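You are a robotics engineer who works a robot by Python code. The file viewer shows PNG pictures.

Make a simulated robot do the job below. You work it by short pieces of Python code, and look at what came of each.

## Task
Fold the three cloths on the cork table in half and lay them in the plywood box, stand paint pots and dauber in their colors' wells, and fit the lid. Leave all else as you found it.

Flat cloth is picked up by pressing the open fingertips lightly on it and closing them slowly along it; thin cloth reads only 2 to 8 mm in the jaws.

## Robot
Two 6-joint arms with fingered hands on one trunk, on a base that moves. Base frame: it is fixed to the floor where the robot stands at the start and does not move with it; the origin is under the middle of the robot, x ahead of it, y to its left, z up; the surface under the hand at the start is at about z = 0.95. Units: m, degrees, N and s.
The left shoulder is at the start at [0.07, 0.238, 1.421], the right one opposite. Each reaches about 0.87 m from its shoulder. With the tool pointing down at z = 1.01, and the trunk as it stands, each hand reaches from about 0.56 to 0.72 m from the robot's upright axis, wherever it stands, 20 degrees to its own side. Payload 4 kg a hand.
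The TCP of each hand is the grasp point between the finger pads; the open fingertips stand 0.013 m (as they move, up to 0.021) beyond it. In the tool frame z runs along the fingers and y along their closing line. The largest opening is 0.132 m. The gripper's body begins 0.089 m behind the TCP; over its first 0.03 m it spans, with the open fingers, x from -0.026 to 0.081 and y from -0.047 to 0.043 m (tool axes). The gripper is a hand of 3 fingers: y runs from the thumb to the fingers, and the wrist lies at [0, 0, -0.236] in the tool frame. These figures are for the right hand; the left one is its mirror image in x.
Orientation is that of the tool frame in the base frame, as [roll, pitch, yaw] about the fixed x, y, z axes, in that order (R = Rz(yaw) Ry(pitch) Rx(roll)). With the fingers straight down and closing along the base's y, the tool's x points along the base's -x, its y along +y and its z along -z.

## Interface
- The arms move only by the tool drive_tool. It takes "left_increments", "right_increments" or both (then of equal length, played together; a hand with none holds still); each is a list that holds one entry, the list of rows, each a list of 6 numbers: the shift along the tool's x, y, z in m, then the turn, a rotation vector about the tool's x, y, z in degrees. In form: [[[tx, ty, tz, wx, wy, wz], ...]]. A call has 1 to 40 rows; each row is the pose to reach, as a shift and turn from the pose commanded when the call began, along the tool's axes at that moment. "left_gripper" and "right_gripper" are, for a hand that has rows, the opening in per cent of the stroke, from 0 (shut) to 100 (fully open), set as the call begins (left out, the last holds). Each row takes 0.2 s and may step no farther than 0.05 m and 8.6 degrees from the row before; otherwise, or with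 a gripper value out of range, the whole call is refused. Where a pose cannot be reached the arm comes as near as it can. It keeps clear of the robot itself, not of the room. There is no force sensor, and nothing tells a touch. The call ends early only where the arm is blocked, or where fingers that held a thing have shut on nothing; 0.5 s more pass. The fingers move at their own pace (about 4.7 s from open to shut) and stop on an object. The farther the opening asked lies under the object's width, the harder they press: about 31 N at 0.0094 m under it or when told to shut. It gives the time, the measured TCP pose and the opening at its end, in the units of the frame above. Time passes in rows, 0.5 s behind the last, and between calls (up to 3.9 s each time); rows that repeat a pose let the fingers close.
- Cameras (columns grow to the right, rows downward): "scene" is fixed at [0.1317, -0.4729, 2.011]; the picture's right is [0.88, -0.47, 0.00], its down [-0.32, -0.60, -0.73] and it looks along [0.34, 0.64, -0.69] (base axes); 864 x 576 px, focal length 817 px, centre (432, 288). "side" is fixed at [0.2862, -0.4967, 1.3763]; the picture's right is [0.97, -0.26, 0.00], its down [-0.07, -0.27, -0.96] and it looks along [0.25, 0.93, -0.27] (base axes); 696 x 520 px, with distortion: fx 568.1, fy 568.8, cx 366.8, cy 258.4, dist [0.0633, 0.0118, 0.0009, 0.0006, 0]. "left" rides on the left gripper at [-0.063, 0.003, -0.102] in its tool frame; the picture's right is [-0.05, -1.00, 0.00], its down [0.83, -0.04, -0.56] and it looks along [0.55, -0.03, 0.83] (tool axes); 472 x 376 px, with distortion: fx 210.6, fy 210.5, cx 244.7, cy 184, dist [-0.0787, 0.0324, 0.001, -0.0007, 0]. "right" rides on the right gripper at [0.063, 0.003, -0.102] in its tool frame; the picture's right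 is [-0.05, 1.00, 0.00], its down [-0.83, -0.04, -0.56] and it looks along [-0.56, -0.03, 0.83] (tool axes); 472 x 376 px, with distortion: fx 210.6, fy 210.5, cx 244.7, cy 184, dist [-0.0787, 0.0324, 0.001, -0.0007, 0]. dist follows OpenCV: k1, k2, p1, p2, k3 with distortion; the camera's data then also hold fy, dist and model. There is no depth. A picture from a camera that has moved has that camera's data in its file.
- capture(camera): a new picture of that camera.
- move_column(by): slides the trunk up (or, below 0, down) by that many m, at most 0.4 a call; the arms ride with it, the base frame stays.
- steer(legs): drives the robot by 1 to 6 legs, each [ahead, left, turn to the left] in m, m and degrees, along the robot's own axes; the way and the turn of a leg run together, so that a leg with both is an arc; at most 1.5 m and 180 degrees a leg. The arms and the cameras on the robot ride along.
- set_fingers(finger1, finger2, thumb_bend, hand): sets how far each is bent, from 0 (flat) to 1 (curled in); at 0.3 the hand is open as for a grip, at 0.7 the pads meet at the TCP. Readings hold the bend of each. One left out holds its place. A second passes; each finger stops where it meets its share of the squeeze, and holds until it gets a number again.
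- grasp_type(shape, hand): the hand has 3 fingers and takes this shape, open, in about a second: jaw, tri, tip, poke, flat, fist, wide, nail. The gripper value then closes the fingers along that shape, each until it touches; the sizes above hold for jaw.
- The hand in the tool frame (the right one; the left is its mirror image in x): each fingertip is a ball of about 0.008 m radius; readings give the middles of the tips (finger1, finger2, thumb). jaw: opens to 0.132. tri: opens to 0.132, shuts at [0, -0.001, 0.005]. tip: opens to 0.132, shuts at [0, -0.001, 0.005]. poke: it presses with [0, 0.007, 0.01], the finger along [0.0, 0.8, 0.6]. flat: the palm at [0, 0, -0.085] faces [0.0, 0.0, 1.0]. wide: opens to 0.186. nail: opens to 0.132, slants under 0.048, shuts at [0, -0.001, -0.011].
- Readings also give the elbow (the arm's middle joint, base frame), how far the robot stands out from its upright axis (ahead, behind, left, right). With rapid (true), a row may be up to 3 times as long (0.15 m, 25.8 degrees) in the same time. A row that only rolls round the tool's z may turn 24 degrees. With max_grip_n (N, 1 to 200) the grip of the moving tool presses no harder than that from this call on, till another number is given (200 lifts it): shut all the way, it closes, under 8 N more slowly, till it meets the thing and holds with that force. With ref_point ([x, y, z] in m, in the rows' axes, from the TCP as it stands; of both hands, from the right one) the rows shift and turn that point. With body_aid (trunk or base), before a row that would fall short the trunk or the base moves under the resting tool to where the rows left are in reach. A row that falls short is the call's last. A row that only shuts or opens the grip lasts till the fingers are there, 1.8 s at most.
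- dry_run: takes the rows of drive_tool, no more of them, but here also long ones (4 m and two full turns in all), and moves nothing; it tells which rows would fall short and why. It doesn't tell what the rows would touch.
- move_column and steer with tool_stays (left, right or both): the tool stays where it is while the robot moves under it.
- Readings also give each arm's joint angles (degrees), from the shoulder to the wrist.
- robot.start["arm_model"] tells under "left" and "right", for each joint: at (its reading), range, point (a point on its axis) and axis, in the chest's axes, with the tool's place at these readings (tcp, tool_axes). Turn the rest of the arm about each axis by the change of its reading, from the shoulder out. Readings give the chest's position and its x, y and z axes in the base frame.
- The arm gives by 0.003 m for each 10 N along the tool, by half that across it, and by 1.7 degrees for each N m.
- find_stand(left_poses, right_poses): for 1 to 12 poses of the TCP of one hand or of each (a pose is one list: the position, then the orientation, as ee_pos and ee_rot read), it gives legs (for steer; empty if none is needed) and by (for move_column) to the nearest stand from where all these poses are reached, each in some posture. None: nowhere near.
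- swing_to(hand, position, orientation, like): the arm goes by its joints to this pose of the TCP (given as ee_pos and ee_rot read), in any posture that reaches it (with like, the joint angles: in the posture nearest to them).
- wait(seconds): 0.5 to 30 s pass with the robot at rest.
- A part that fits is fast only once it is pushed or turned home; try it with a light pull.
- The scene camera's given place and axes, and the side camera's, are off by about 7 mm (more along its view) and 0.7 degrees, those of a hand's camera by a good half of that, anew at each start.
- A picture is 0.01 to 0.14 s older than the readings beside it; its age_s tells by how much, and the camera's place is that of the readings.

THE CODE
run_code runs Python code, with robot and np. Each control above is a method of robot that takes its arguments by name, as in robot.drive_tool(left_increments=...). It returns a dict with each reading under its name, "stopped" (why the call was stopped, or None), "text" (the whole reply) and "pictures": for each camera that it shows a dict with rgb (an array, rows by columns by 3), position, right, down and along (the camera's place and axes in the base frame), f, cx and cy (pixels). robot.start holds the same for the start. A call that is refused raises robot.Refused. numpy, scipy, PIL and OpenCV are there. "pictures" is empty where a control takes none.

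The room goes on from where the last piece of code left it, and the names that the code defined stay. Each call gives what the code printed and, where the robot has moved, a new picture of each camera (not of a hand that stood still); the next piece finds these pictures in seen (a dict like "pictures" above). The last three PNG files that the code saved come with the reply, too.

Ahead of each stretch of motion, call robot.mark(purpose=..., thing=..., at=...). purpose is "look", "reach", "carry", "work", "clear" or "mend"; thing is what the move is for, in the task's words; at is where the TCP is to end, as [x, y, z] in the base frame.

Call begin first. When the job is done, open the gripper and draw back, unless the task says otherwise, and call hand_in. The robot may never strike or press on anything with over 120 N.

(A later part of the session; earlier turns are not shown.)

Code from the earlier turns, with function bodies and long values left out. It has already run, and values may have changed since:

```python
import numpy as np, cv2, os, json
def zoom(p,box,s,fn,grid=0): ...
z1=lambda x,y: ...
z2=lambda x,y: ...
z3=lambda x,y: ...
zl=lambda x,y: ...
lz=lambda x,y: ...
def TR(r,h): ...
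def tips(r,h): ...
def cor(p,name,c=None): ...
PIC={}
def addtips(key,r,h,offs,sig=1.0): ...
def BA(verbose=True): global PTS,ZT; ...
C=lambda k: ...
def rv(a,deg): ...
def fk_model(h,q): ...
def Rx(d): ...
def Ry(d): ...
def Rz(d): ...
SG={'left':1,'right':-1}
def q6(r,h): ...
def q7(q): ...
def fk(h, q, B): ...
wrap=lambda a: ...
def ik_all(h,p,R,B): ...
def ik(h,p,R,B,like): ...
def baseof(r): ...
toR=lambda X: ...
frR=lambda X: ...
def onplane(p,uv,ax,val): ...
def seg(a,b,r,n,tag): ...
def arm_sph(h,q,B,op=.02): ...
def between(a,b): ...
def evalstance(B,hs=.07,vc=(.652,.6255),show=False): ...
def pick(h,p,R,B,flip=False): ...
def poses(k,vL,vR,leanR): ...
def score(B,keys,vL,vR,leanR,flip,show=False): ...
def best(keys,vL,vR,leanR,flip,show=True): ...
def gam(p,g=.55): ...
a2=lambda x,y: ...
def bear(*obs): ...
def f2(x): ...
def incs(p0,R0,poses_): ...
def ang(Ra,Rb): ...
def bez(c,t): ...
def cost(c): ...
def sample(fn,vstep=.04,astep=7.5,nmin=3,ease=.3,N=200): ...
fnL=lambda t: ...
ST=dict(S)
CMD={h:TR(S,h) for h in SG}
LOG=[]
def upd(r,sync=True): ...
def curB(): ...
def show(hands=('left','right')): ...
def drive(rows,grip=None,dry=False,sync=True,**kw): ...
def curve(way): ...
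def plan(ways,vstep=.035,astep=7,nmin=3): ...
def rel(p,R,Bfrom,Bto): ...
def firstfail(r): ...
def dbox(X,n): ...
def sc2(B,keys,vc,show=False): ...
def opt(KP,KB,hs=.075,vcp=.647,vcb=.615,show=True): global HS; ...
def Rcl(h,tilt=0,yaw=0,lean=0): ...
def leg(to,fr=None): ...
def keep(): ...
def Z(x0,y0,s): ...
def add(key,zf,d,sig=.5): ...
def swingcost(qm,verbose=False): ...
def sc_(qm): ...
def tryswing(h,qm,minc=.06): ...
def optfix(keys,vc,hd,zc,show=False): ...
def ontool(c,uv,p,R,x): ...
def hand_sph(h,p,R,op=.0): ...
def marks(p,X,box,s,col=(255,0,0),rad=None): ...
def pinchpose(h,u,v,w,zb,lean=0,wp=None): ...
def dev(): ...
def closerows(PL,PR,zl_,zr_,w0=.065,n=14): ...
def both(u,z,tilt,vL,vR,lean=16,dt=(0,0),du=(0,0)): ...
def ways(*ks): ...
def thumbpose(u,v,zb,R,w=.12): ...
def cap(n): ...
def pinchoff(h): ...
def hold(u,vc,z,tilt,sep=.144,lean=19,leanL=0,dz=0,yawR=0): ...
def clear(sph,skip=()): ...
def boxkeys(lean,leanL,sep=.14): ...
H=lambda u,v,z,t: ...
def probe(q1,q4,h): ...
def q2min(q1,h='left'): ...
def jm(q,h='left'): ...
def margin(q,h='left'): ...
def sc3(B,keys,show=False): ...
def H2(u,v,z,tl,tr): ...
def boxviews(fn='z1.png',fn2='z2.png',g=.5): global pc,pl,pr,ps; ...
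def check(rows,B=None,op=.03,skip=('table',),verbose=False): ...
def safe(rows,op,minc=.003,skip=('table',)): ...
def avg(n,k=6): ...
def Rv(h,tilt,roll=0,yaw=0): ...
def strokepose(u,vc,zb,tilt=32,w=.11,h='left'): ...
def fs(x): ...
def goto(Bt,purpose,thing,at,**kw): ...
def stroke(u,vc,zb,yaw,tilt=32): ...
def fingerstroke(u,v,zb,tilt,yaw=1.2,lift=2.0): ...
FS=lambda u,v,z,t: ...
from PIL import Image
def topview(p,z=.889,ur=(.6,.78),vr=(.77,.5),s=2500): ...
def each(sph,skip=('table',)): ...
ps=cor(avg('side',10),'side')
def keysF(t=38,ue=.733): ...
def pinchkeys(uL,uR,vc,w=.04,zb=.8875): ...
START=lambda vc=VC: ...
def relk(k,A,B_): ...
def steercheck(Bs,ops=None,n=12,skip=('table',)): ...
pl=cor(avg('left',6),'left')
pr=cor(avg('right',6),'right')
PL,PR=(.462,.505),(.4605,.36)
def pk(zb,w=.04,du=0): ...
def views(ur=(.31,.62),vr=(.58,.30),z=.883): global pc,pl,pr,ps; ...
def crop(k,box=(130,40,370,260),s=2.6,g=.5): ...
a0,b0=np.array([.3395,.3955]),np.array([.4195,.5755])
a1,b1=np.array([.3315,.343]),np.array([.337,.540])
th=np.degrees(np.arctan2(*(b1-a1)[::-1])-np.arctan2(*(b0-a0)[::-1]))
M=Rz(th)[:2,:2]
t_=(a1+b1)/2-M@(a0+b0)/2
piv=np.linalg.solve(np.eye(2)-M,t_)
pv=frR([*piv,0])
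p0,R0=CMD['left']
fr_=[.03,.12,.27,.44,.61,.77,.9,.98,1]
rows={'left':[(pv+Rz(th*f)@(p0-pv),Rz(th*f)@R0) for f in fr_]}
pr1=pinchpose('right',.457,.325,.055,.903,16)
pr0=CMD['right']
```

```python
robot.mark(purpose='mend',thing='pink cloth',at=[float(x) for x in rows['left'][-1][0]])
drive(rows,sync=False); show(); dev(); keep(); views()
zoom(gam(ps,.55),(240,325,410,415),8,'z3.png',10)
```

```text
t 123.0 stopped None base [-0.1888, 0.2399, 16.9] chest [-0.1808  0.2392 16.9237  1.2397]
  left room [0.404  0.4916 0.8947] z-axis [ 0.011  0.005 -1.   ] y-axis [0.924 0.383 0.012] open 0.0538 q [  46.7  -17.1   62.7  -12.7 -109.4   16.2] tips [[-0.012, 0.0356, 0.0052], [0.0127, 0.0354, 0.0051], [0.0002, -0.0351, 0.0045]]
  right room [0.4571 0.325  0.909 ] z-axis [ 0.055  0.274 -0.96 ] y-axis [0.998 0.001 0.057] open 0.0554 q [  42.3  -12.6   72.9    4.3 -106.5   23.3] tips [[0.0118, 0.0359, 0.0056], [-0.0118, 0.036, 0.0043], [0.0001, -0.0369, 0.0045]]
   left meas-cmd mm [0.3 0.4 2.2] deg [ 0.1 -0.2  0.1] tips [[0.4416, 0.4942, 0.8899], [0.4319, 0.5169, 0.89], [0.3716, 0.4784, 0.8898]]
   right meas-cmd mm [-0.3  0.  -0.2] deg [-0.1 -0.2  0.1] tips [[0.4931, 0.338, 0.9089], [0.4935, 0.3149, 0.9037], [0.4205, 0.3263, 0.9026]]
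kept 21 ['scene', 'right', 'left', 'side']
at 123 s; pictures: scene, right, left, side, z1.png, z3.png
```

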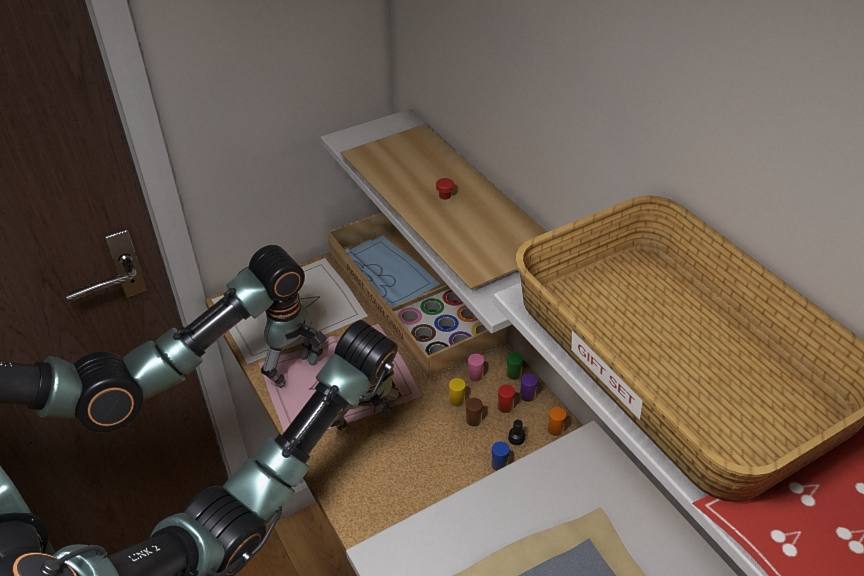

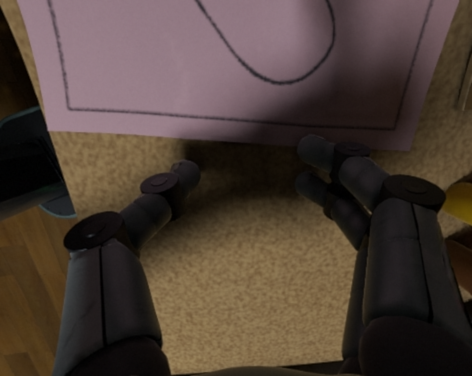

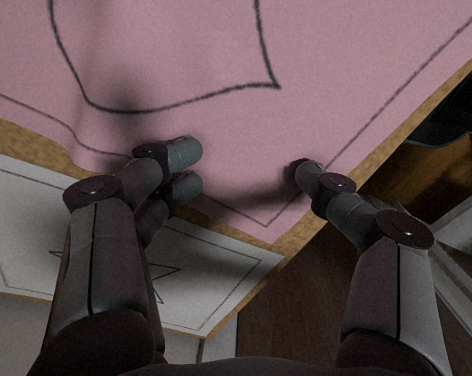

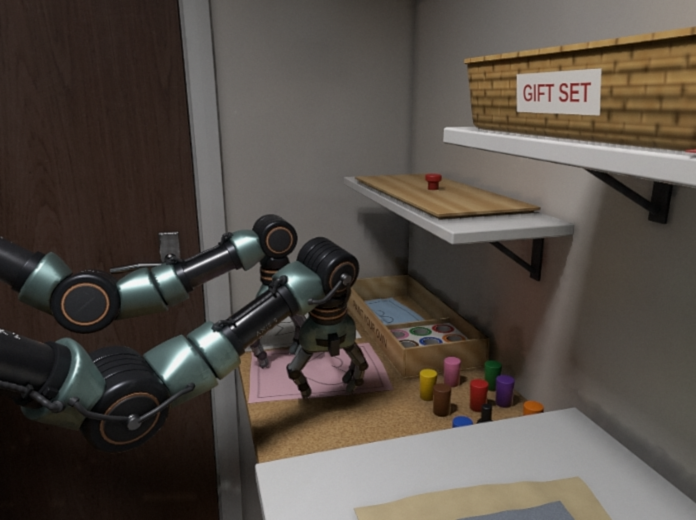

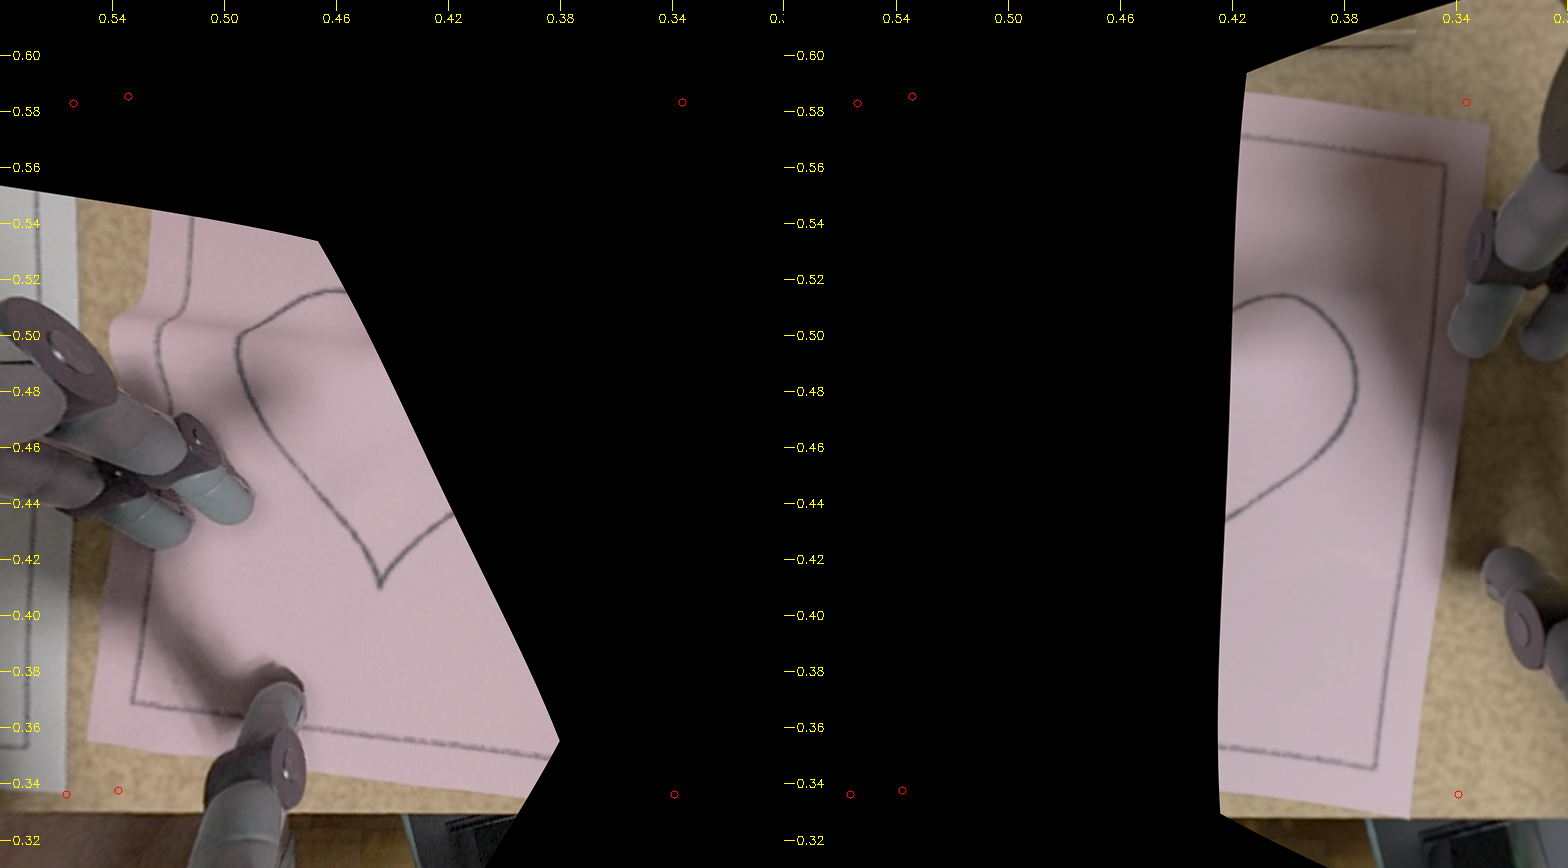

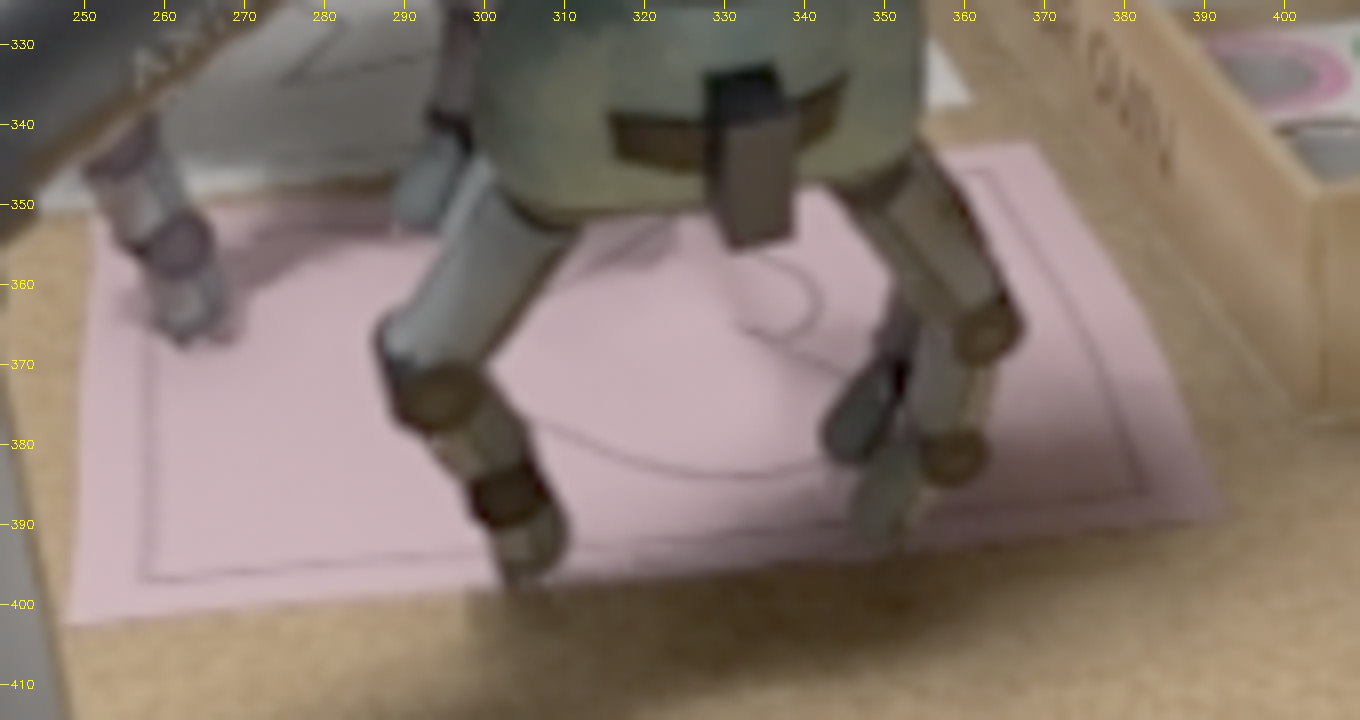

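```python
p0,R0=CMD['left']
def ldrag(du,dv,yaw,dz=0): return (p0+frR([du,dv,dz]),Rz(yaw)@R0)
def pp(h,u,v,w,zb,lean=0,yaw=0,bias=0):
    """tips level (thumb lower by bias), middle between the tips at (u,v,zb)"""
    f_=np.array([-.012 if lean>0 else 0,w/2+.008,.0052]); t_=np.array([0,-(w/2+.009),.0043])
    ts=np.linspace(-5,15,401); a=ts[np.argmin([abs((Rcl(h,a,lean=lean)@(f_-t_))[2]-bias) for a in ts])]
    R=Rcl(h,a,yaw,lean); m=toR(R@(f_+t_)/2); m[1]=toR(R@np.array([0,0,.005]))[1]
    return frR(np.array([u,v,zb])-m),R
hl=pp('left',.462,.508,.045,.903,0,-4); hr=pp('right',.452,.368,.045,.903,16,-4)
L=[ldrag(-.003,.0005,.8),ldrag(-.009,.0015,2.6),ldrag(-.015,.003,4.6),ldrag(-.0175,.0035,5.4),ldrag(-.017,.004,5.4,.005)]
CMDs=dict(CMD); CMD['left']=L[-1]
r2=plan({'left':[ldrag(-.008,.008,2,.014),hl],'right':[hr]},vstep=.025,astep=7); CMD.update(CMDs)
rows={'left':L+r2['left'],'right':[CMD['right']]*len(L)+r2['right']}
print(safe(rows,.05)); check(rows,op=.05,verbose=True)
```

```text
rows 13 {'left': [(0.0749, 'bfront', 'finger', 12), (-0.1, 3, array([  43.,  -17.,   69.,  -14., -112.,   20.]))], 'right': [(0.0872, 'bfront', 'finger', 6), (1.0, 12, array([  43.,  -18.,   70.,   -1., -103.,   29.]))]} between (0.0079, 'cam', 'cam', 12)
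DRY left hand would fall short: row 4, 5 (row 4: the arm would meet the robot's body; short by 0.004 m and 1.0 degrees; another posture of the arm reaches the last pose; with body_aid the robot looks for a place from which the rows are in reach)
left fingertips at the last pose, as now bent (base frame): [[0.475, 0.514, 0.904], [0.477, 0.538, 0.904], [0.405, 0.528, 0.903]]
right fingertips at the last pose, as now bent (base frame): [[0.473, 0.397, 0.91], [0.473, 0.374, 0.904], [0.4, 0.387, 0.903]]
False
    0 left [0.401 0.492 0.893] [  46.  -17.   64.  -13. -110.   17.] (0.1355, 'bfront', 'finger')
    0 right [0.457 0.325 0.909] [  42.  -13.   73.    5. -107.   24.] (0.0885, 'bfront', 'finger')
    1 left [0.395 0.493 0.893] [  44.  -17.   66.  -13. -111.   18.] (0.1418, 'bfront', 'finger')
    1 right [0.457 0.325 0.909] [  42.  -13.   73.    5. -107.   24.] (0.0885, 'bfront', 'finger')
    2 left [0.389 0.494 0.893] [  43.  -17.   68.  -14. -112.   19.] (0.1482, 'bfront', 'finger')
    2 right [0.457 0.325 0.909] [  42.  -13.   73.    5. -107.   24.] (0.0885, 'bfront', 'finger')
    3 left [0.386 0.495 0.893] [  43.  -17.   69.  -14. -112.   20.] (0.1509, 'bfront', 'finger')
    3 right [0.457 0.325 0.909] [  42.  -13.   73.    5. -107.   24.] (0.0885, 'bfront', 'finger')
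    4 left [0.387 0.495 0.898] [  43.  -17.   69.  -14. -113.   20.] (0.1505, 'bfront', 'finger')
    4 right [0.457 0.325 0.909] [  42.  -13.   73.    5. -107.   24.] (0.0885, 'bfront', 'finger')
    5 left [0.389 0.497 0.902] [  44.  -17.   69.  -14. -113.   19.] (0.1483, 'bfront', 'finger')
    5 right [0.457 0.329 0.909] [  42.  -13.   72.    4. -106.   24.] (0.088, 'bfront', 'finger')
    6 left [0.397 0.5   0.907] [  46.  -17.   66.  -13. -112.   16.] (0.1397, 'bfront', 'finger')
    6 right [0.456 0.338 0.909] [  42.  -14.   72.    3. -105.   25.] (0.0872, 'bfront', 'finger')
    7 left [0.41  0.502 0.907] [  49.  -16.   61.  -11. -110.   12.] (0.1259, 'bfront', 'finger')
    7 right [0.455 0.347 0.909] [  43.  -15.   71.    2. -105.   26.] (0.0872, 'bfront', 'finger')
    8 left [0.425 0.504 0.908] [  53.  -15.   55.  -10. -107.    7.] (0.1114, 'bfront', 'finger')
    8 right [0.454 0.353 0.909] [  43.  -16.   71.    1. -104.   27.] (0.0876, 'bfront', 'finger')
    9 left [0.439 0.506 0.908] [  56.  -15.   47.   -8. -104.    2.] (0.0976, 'bfront', 'finger')
    9 right [0.453 0.359 0.909] [  43.  -17.   70.   -0. -103.   28.] (0.0882, 'bfront', 'finger')
    10 left [0.452 0.507 0.908] [  61.  -14.   40.   -7. -100.   -3.] (0.0861, 'bfront', 'finger')
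    10 right [0.453 0.363 0.909] [  43.  -18.   70.   -1. -103.   28.] (0.0889, 'bfront', 'finger')
    11 left [0.459 0.508 0.908] [ 64. -14.  34.  -6. -97.  -6.] (0.0781, 'bfront', 'finger')
    11 right [0.453 0.366 0.909] [  43.  -18.   70.   -1. -103.   29.] (0.0892, 'bfront', 'finger')
    12 left [0.462 0.508 0.908] [ 65. -14.  31.  -6. -96.  -7.] (0.0749, 'bfront', 'finger')
    12 right [0.452 0.367 0.909] [  43.  -18.   70.   -1. -103.   29.] (0.0894, 'bfront', 'finger')
  rows 13 {'left': [(0.0749, 'bfront', 'finger', 12), (-0.1, 3, array([  43.,  -17.,   69.,  -14., -112.,   20.]))], 'right': [(0.0872, 'bfront', 'finger', 6), (1.0, 12, array([  43.,  -18.,   70.,   -1., -103.,   29.]))]} between (0.0079, 'cam', 'cam', 12)
at 123 s; pictures: scene, side
```

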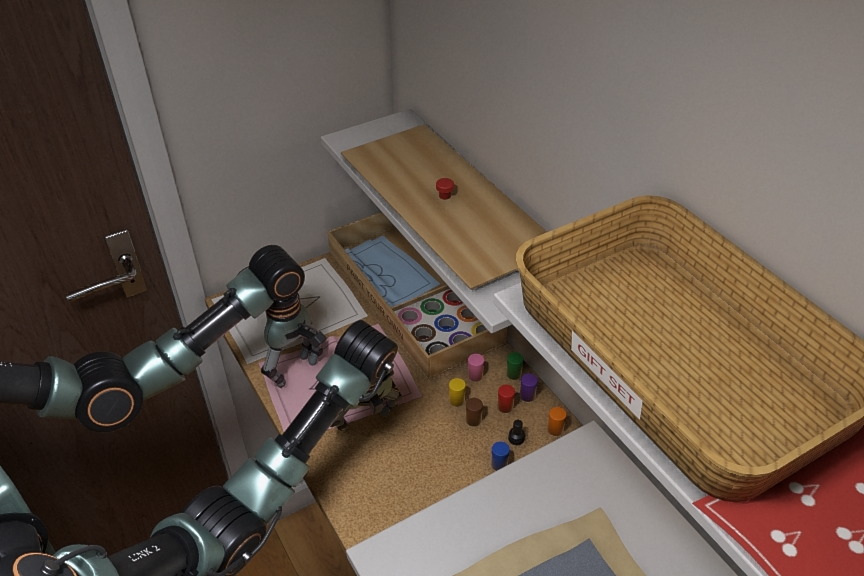

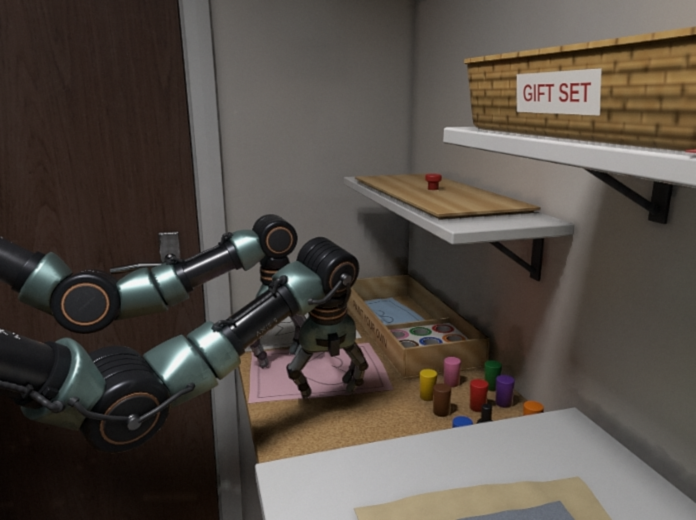

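```python
hl=pp('left',.463,.512,.055,.901,0,-4); hr=pp('right',.453,.366,.055,.901,16,-3)
L=[ldrag(-.003,.001,.9),ldrag(-.009,.003,2.8),ldrag(-.0135,.0055,4.4),ldrag(-.014,.006,4.5,.005)]
CMDs=dict(CMD); CMD['left']=L[-1]
r2=plan({'left':[ldrag(-.004,.011,1,.013),hl],'right':[hr]},vstep=.025,astep=7); CMD.update(CMDs)
rows={'left':L+r2['left'],'right':[CMD['right']]*len(L)+r2['right']}
if safe(rows,.055):
    robot.mark(purpose='mend',thing='pink cloth',at=[float(x) for x in hl[0]])
    drive(rows); show(); dev(); keep(); views()
    zoom(gam(ps,.55),(240,325,410,415),8,'z3.png',10)
```

```text
rows 12 {'left': [(0.0724, 'bfront', 'finger', 11), (0.5, 2, array([  44.,  -17.,   68.,  -13., -111.,   19.]))], 'right': [(0.0852, 'bfront', 'finger', 6), (1.8, 11, array([  44.,  -17.,   69.,    0., -103.,   28.]))]} between (0.0137, 'cam', 'cam', 11)
t 126.6 stopped None base [-0.1888, 0.2399, 16.9] chest [-0.1804  0.2394 16.9237  1.2396]
  left room [0.4628 0.5114 0.9051] z-axis [ 0.01  -0.001 -1.   ] y-axis [ 0.997 -0.073  0.01 ] open 0.0551 q [ 66.1 -13.2  29.4  -5.3 -95.3  -7.2] tips [[-0.012, 0.0356, 0.0052], [0.0127, 0.0354, 0.0051], [0.0006, -0.0371, 0.0041]]
  right room [0.4532 0.3642 0.9073] z-axis [ 0.066  0.273 -0.96 ] y-axis [ 0.997 -0.047  0.055] open 0.0554 q [  43.8  -17.1   68.7    0.3 -103.1   27.7] tips [[0.0118, 0.0359, 0.0056], [-0.0118, 0.036, 0.0043], [0.0001, -0.0369, 0.0045]]
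   left meas-cmd mm [0. 0. 0.] deg [0. 0. 0.] tips [[0.4975, 0.4968, 0.9003], [0.4991, 0.5214, 0.9004], [0.4259, 0.5147, 0.9006]]
   right meas-cmd mm [0. 0. 0.] deg [0. 0. 0.] tips [[0.4897, 0.3754, 0.9072], [0.489, 0.3524, 0.9019], [0.4166, 0.3673, 0.901]]
kept 22 ['scene', 'right', 'left', 'side']
at 127 s; pictures: scene, right, left, side, z1.png, z3.png
```

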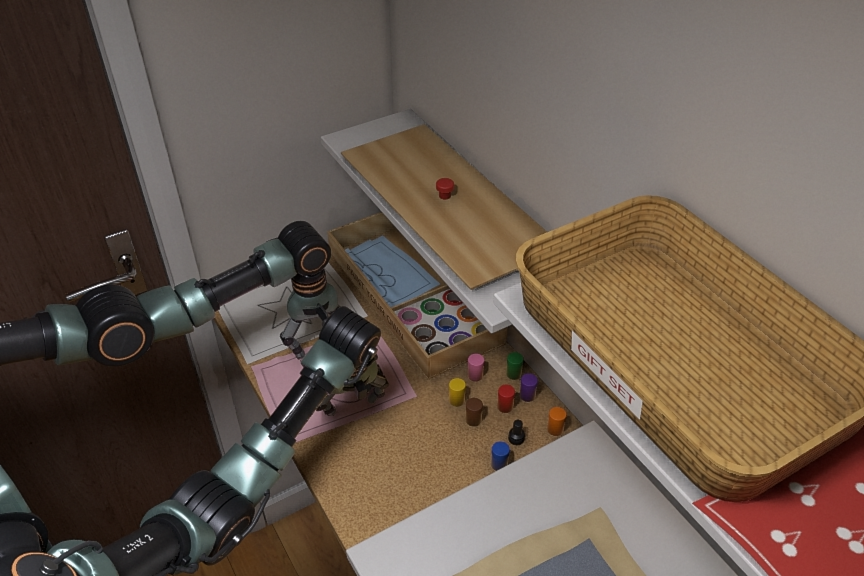

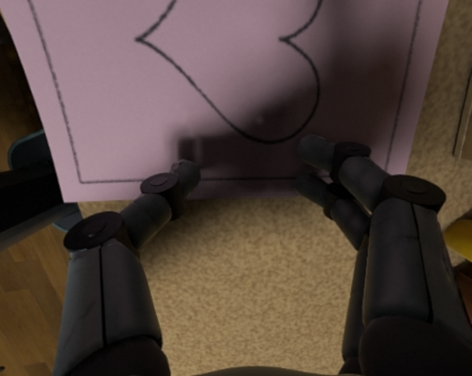

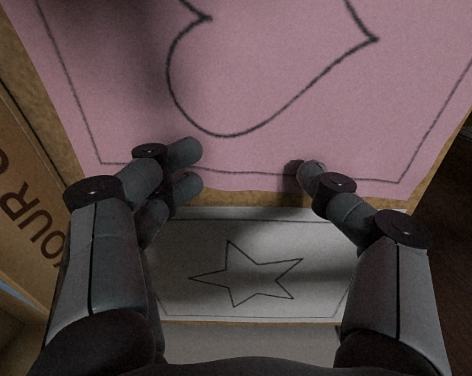

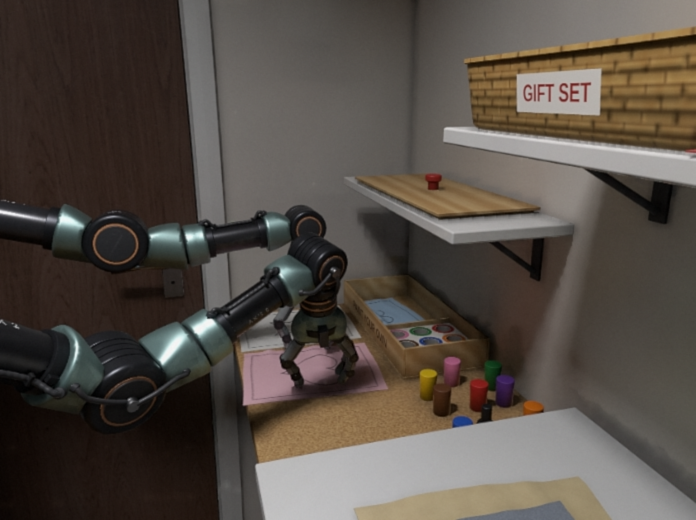

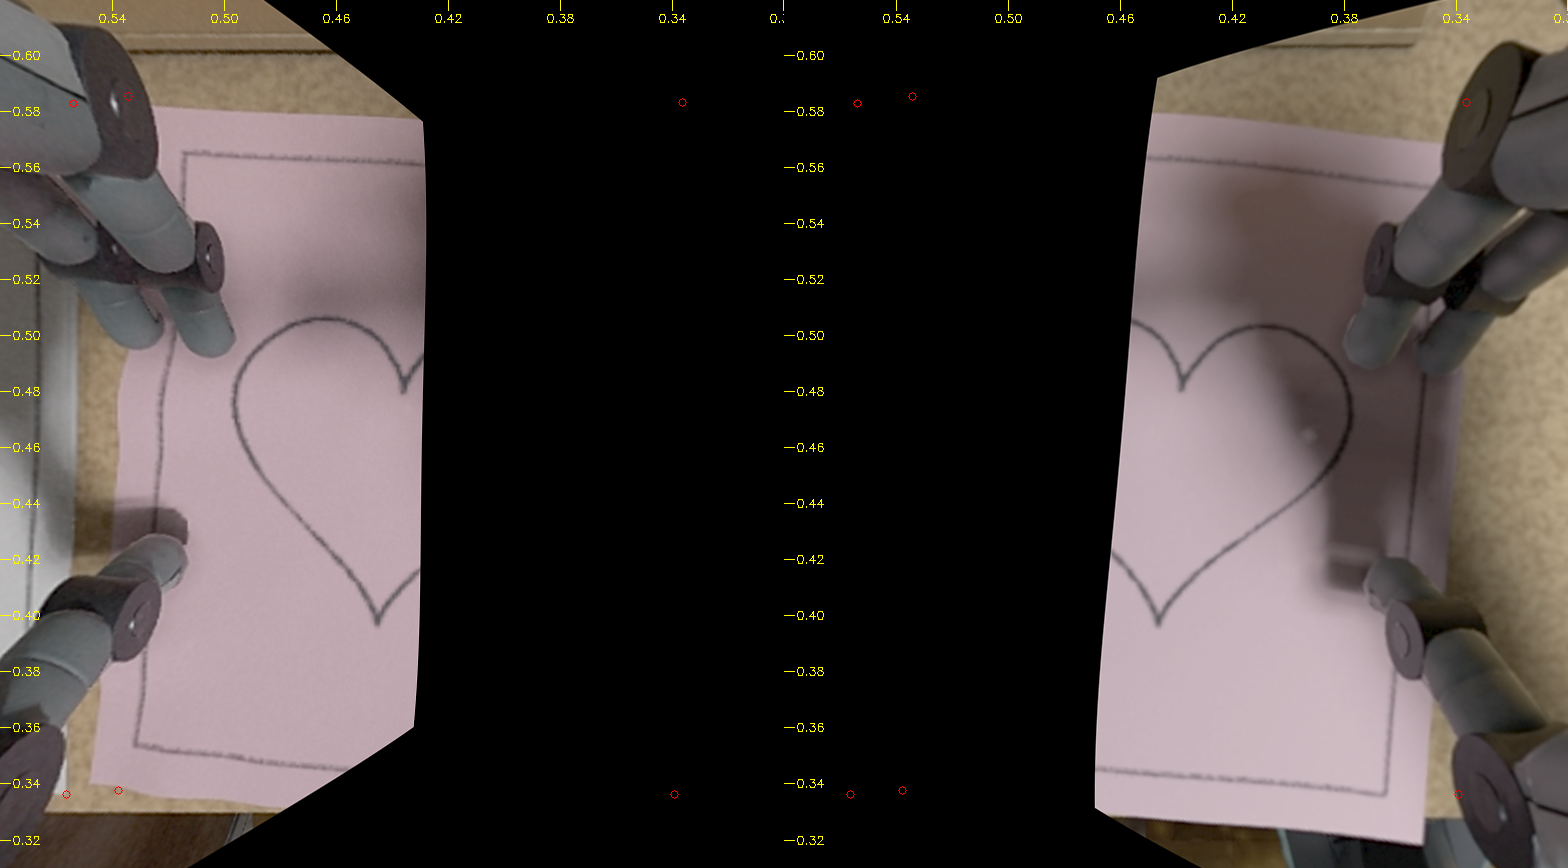

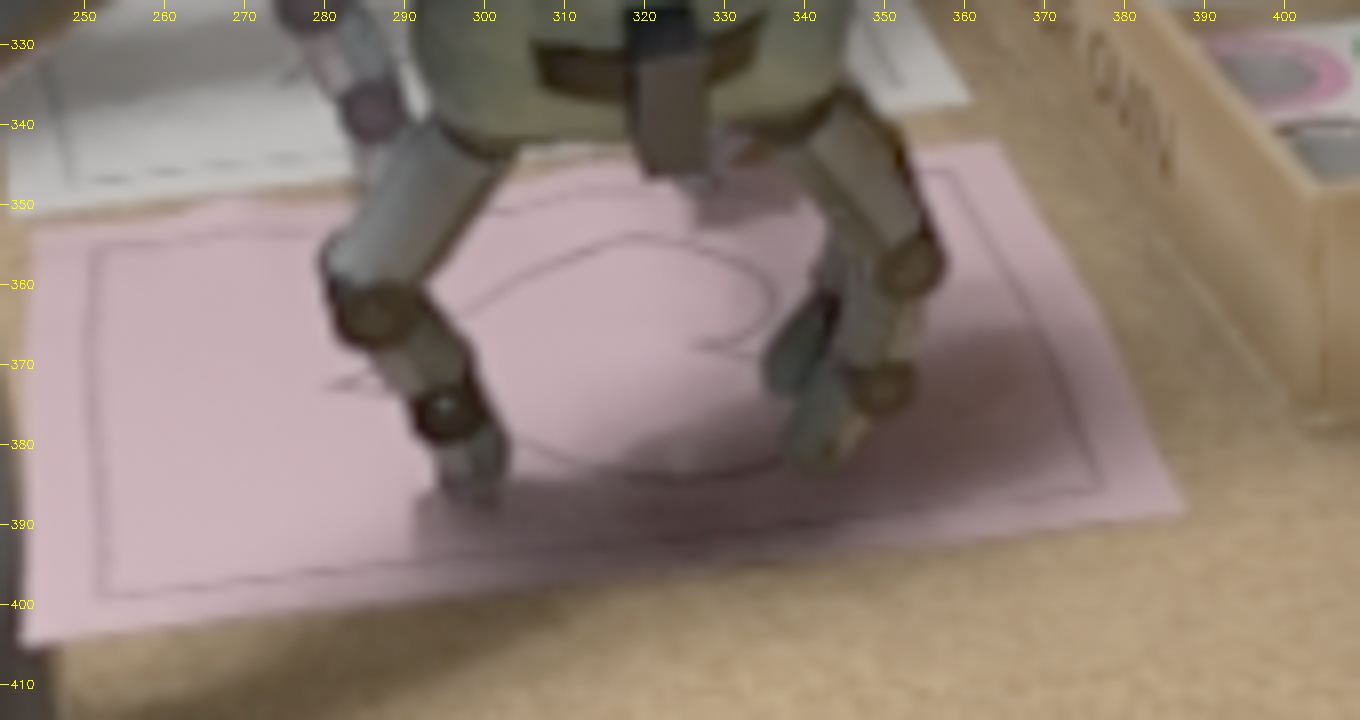

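```python
PL,PR=(.459,.511),(.4447,.364); YW=-5
def pk(zb,w=.048): return {'left':pp('left',*PL,w,zb,0,YW),'right':pp('right',*PR,w,zb+.0008,16,YW+1)}
rows={h:[pk(z)[h] for z in(.898,.894,.890,.887,.8862)] for h in SG}
if safe(rows,.05):
    robot.mark(purpose='reach',thing='pink cloth',at=[float(x) for x in rows['left'][-1][0]])
    drive(rows,grip={'left':.048,'right':.048},sync=False); show(); dev(); keep(); views(); print(ST['left_bend'],ST['right_bend'])
```

```text
rows 5 {'left': [(0.0766, 'bfront', 'finger', 3), (8.4, 1, array([ 64., -13.,  33.,  -6., -96.,  -8.]))], 'right': [(0.0947, 'bfront', 'finger', 3), (0.1, 2, array([  41.,  -18.,   72.,   -1., -103.,   28.]))]} between (0.0155, 'cam', 'cam', 0)
t 127.8 stopped None base [-0.1888, 0.2399, 16.9] chest [-0.1817  0.2388 16.9182  1.2399]
  left room [0.459  0.5105 0.8947] z-axis [ 0.017 -0.005 -1.   ] y-axis [ 0.996 -0.082  0.017] open 0.0476 q [ 63.7 -13.2  31.9  -5.5 -95.   -8. ] tips [[-0.0127, 0.0321, 0.005], [0.0117, 0.0309, 0.0046], [-0.0007, -0.0318, 0.003]]
  right room [0.4453 0.3633 0.8969] z-axis [ 0.083  0.278 -0.957] y-axis [ 0.995 -0.073  0.065] open 0.0478 q [  40.8  -17.9   71.4   -1.  -102.    28.4] tips [[0.013, 0.0318, 0.0044], [-0.0114, 0.0317, 0.0057], [0.0002, -0.0317, 0.0035]]
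   left meas-cmd mm [-0.5 -0.5  3.7] deg [-0.2 -0.2  0.3] tips [[0.49, 0.4952, 0.8903], [0.4908, 0.5196, 0.8906], [0.4273, 0.5124, 0.8911]]
   right meas-cmd mm [0.2 0.6 3.7] deg [ 0.4 -0.1 -0.2] tips [[0.478, 0.3746, 0.8984], [0.4767, 0.3516, 0.8903], [0.4141, 0.3668, 0.8915]]
kept 23 ['scene', 'right', 'left', 'side']
[0.55, 0.56, 0.56] [0.55, 0.55, 0.56]
at 128 s; pictures: scene, right, left, side, z1.png
```

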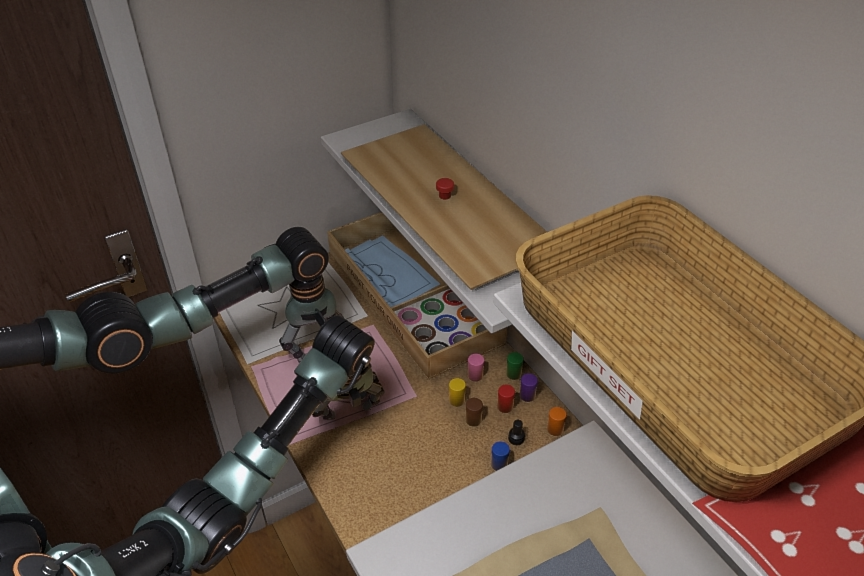

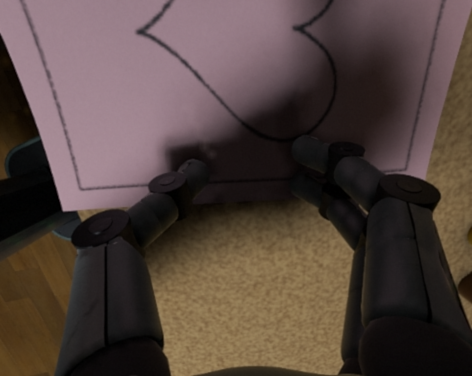

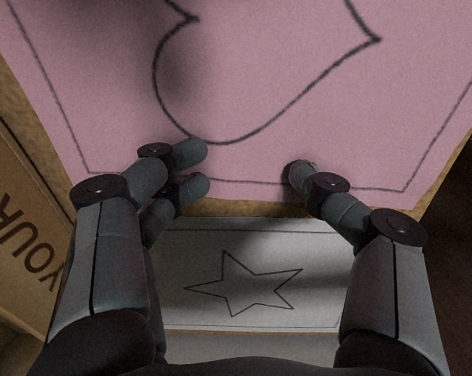

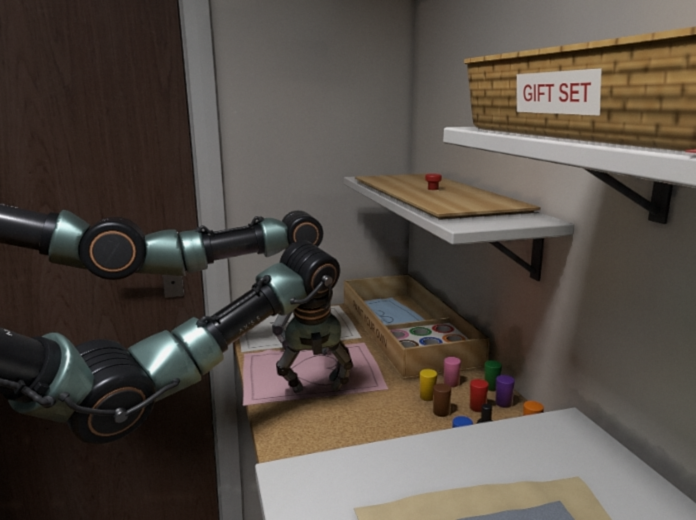

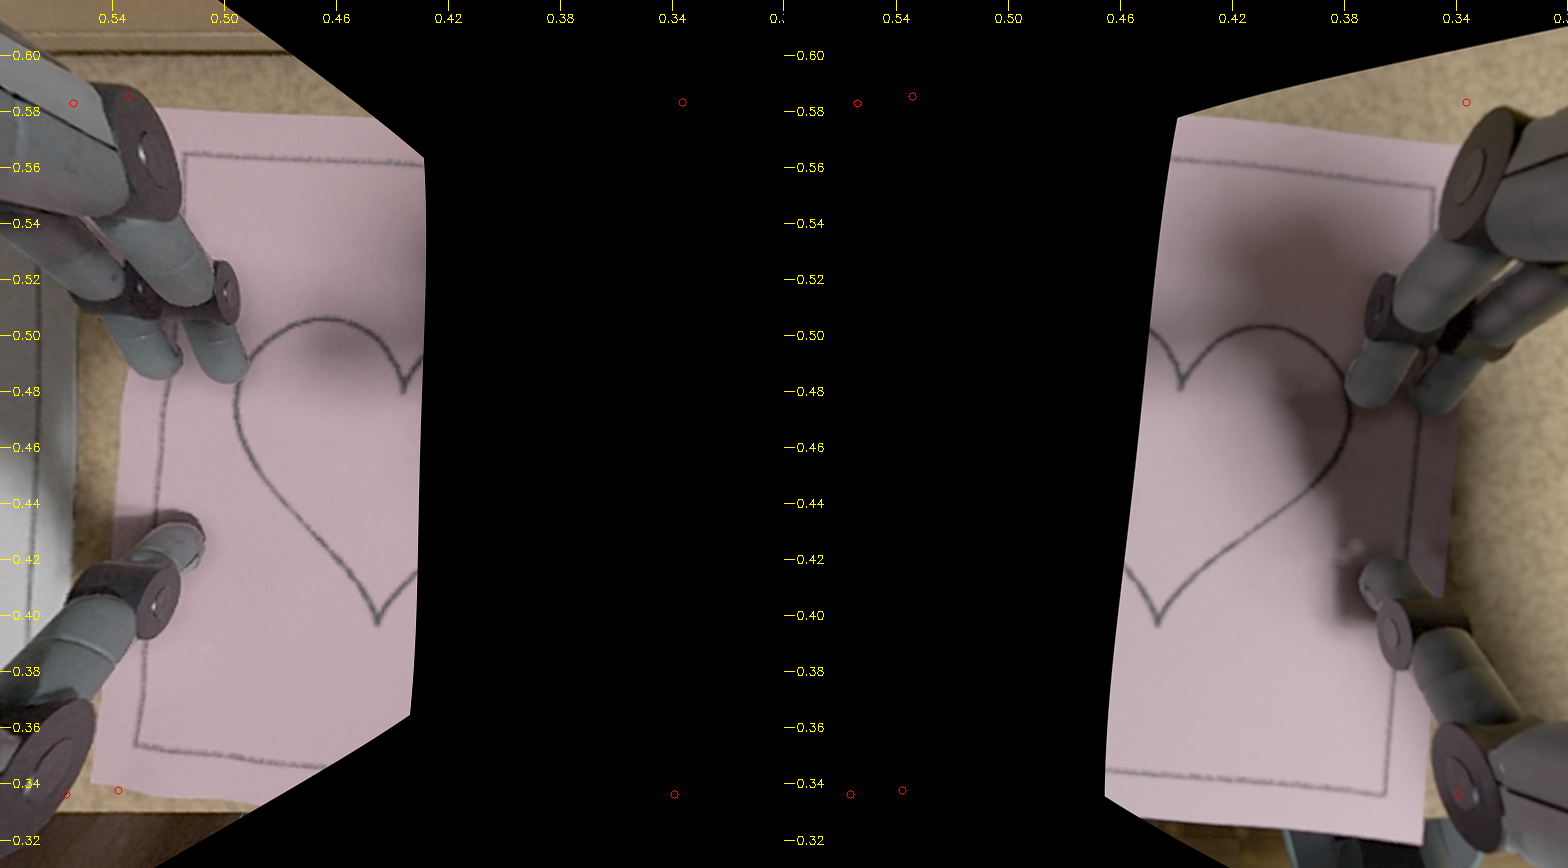

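```python
robot.mark(purpose='reach',thing='pink cloth',at=[float(x) for x in CMD['left'][0]])
r=robot.set_fingers(finger1=.665,finger2=.665,hand='left'); upd(r,False); print(r['text'][:200]); show(); dev(); print(ST['left_bend']); views()
Image.fromarray(np.hstack([np.array(Image.fromarray(gam(p,.5)['rgb'][60:260,140:360]).resize((880,800),Image.BICUBIC)) for p in(pl,pr)])).save('z2.png')
```

```text
time: 128.7
left_ee_pos: [0.4395, 0.5294, 0.8952]
left_ee_rot: [178.6, 0.0, 87.7]
left_opening: 0.0382
left_shape: fingers
left_bend: [0.63, 0.66, 0.55]
left_fingertips: [[-0.0112, 0.0177, 0.0059], [0
t 128.7 stopped None base [-0.1888, 0.2399, 16.9] chest [-0.1813  0.2387 16.9182  1.2397]
  left room [0.4613 0.5105 0.8952] z-axis [ 0.024 -0.002 -1.   ] y-axis [ 0.996 -0.082  0.024] open 0.0382 q [ 63.8 -13.2  31.8  -5.6 -94.6  -7.9] tips [[-0.0112, 0.0177, 0.0059], [0.0126, 0.0151, 0.0057], [0.0003, -0.0327, 0.0037]]
  right room [0.446  0.3631 0.8971] z-axis [ 0.082  0.278 -0.957] y-axis [ 0.995 -0.074  0.064] open 0.0481 q [  40.9  -17.8   71.3   -0.9 -102.1   28.5] tips [[0.013, 0.0318, 0.0044], [-0.0114, 0.0317, 0.0057], [0.0002, -0.0317, 0.0035]]
   left meas-cmd mm [ 1.9 -0.5  4.2] deg [-0.1 -0.6  0.3] tips [[0.4781, 0.4979, 0.8897], [0.4775, 0.5218, 0.8899], [0.4288, 0.5135, 0.8907]]
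   right meas-cmd mm [0.9 0.5 3.9] deg [ 0.4 -0.  -0.2] tips [[0.4787, 0.3744, 0.8986], [0.4774, 0.3514, 0.8904], [0.4147, 0.3667, 0.8918]]
[0.63, 0.66, 0.55]
at 129 s; pictures: scene, left, side, z1.png, z2.png
```

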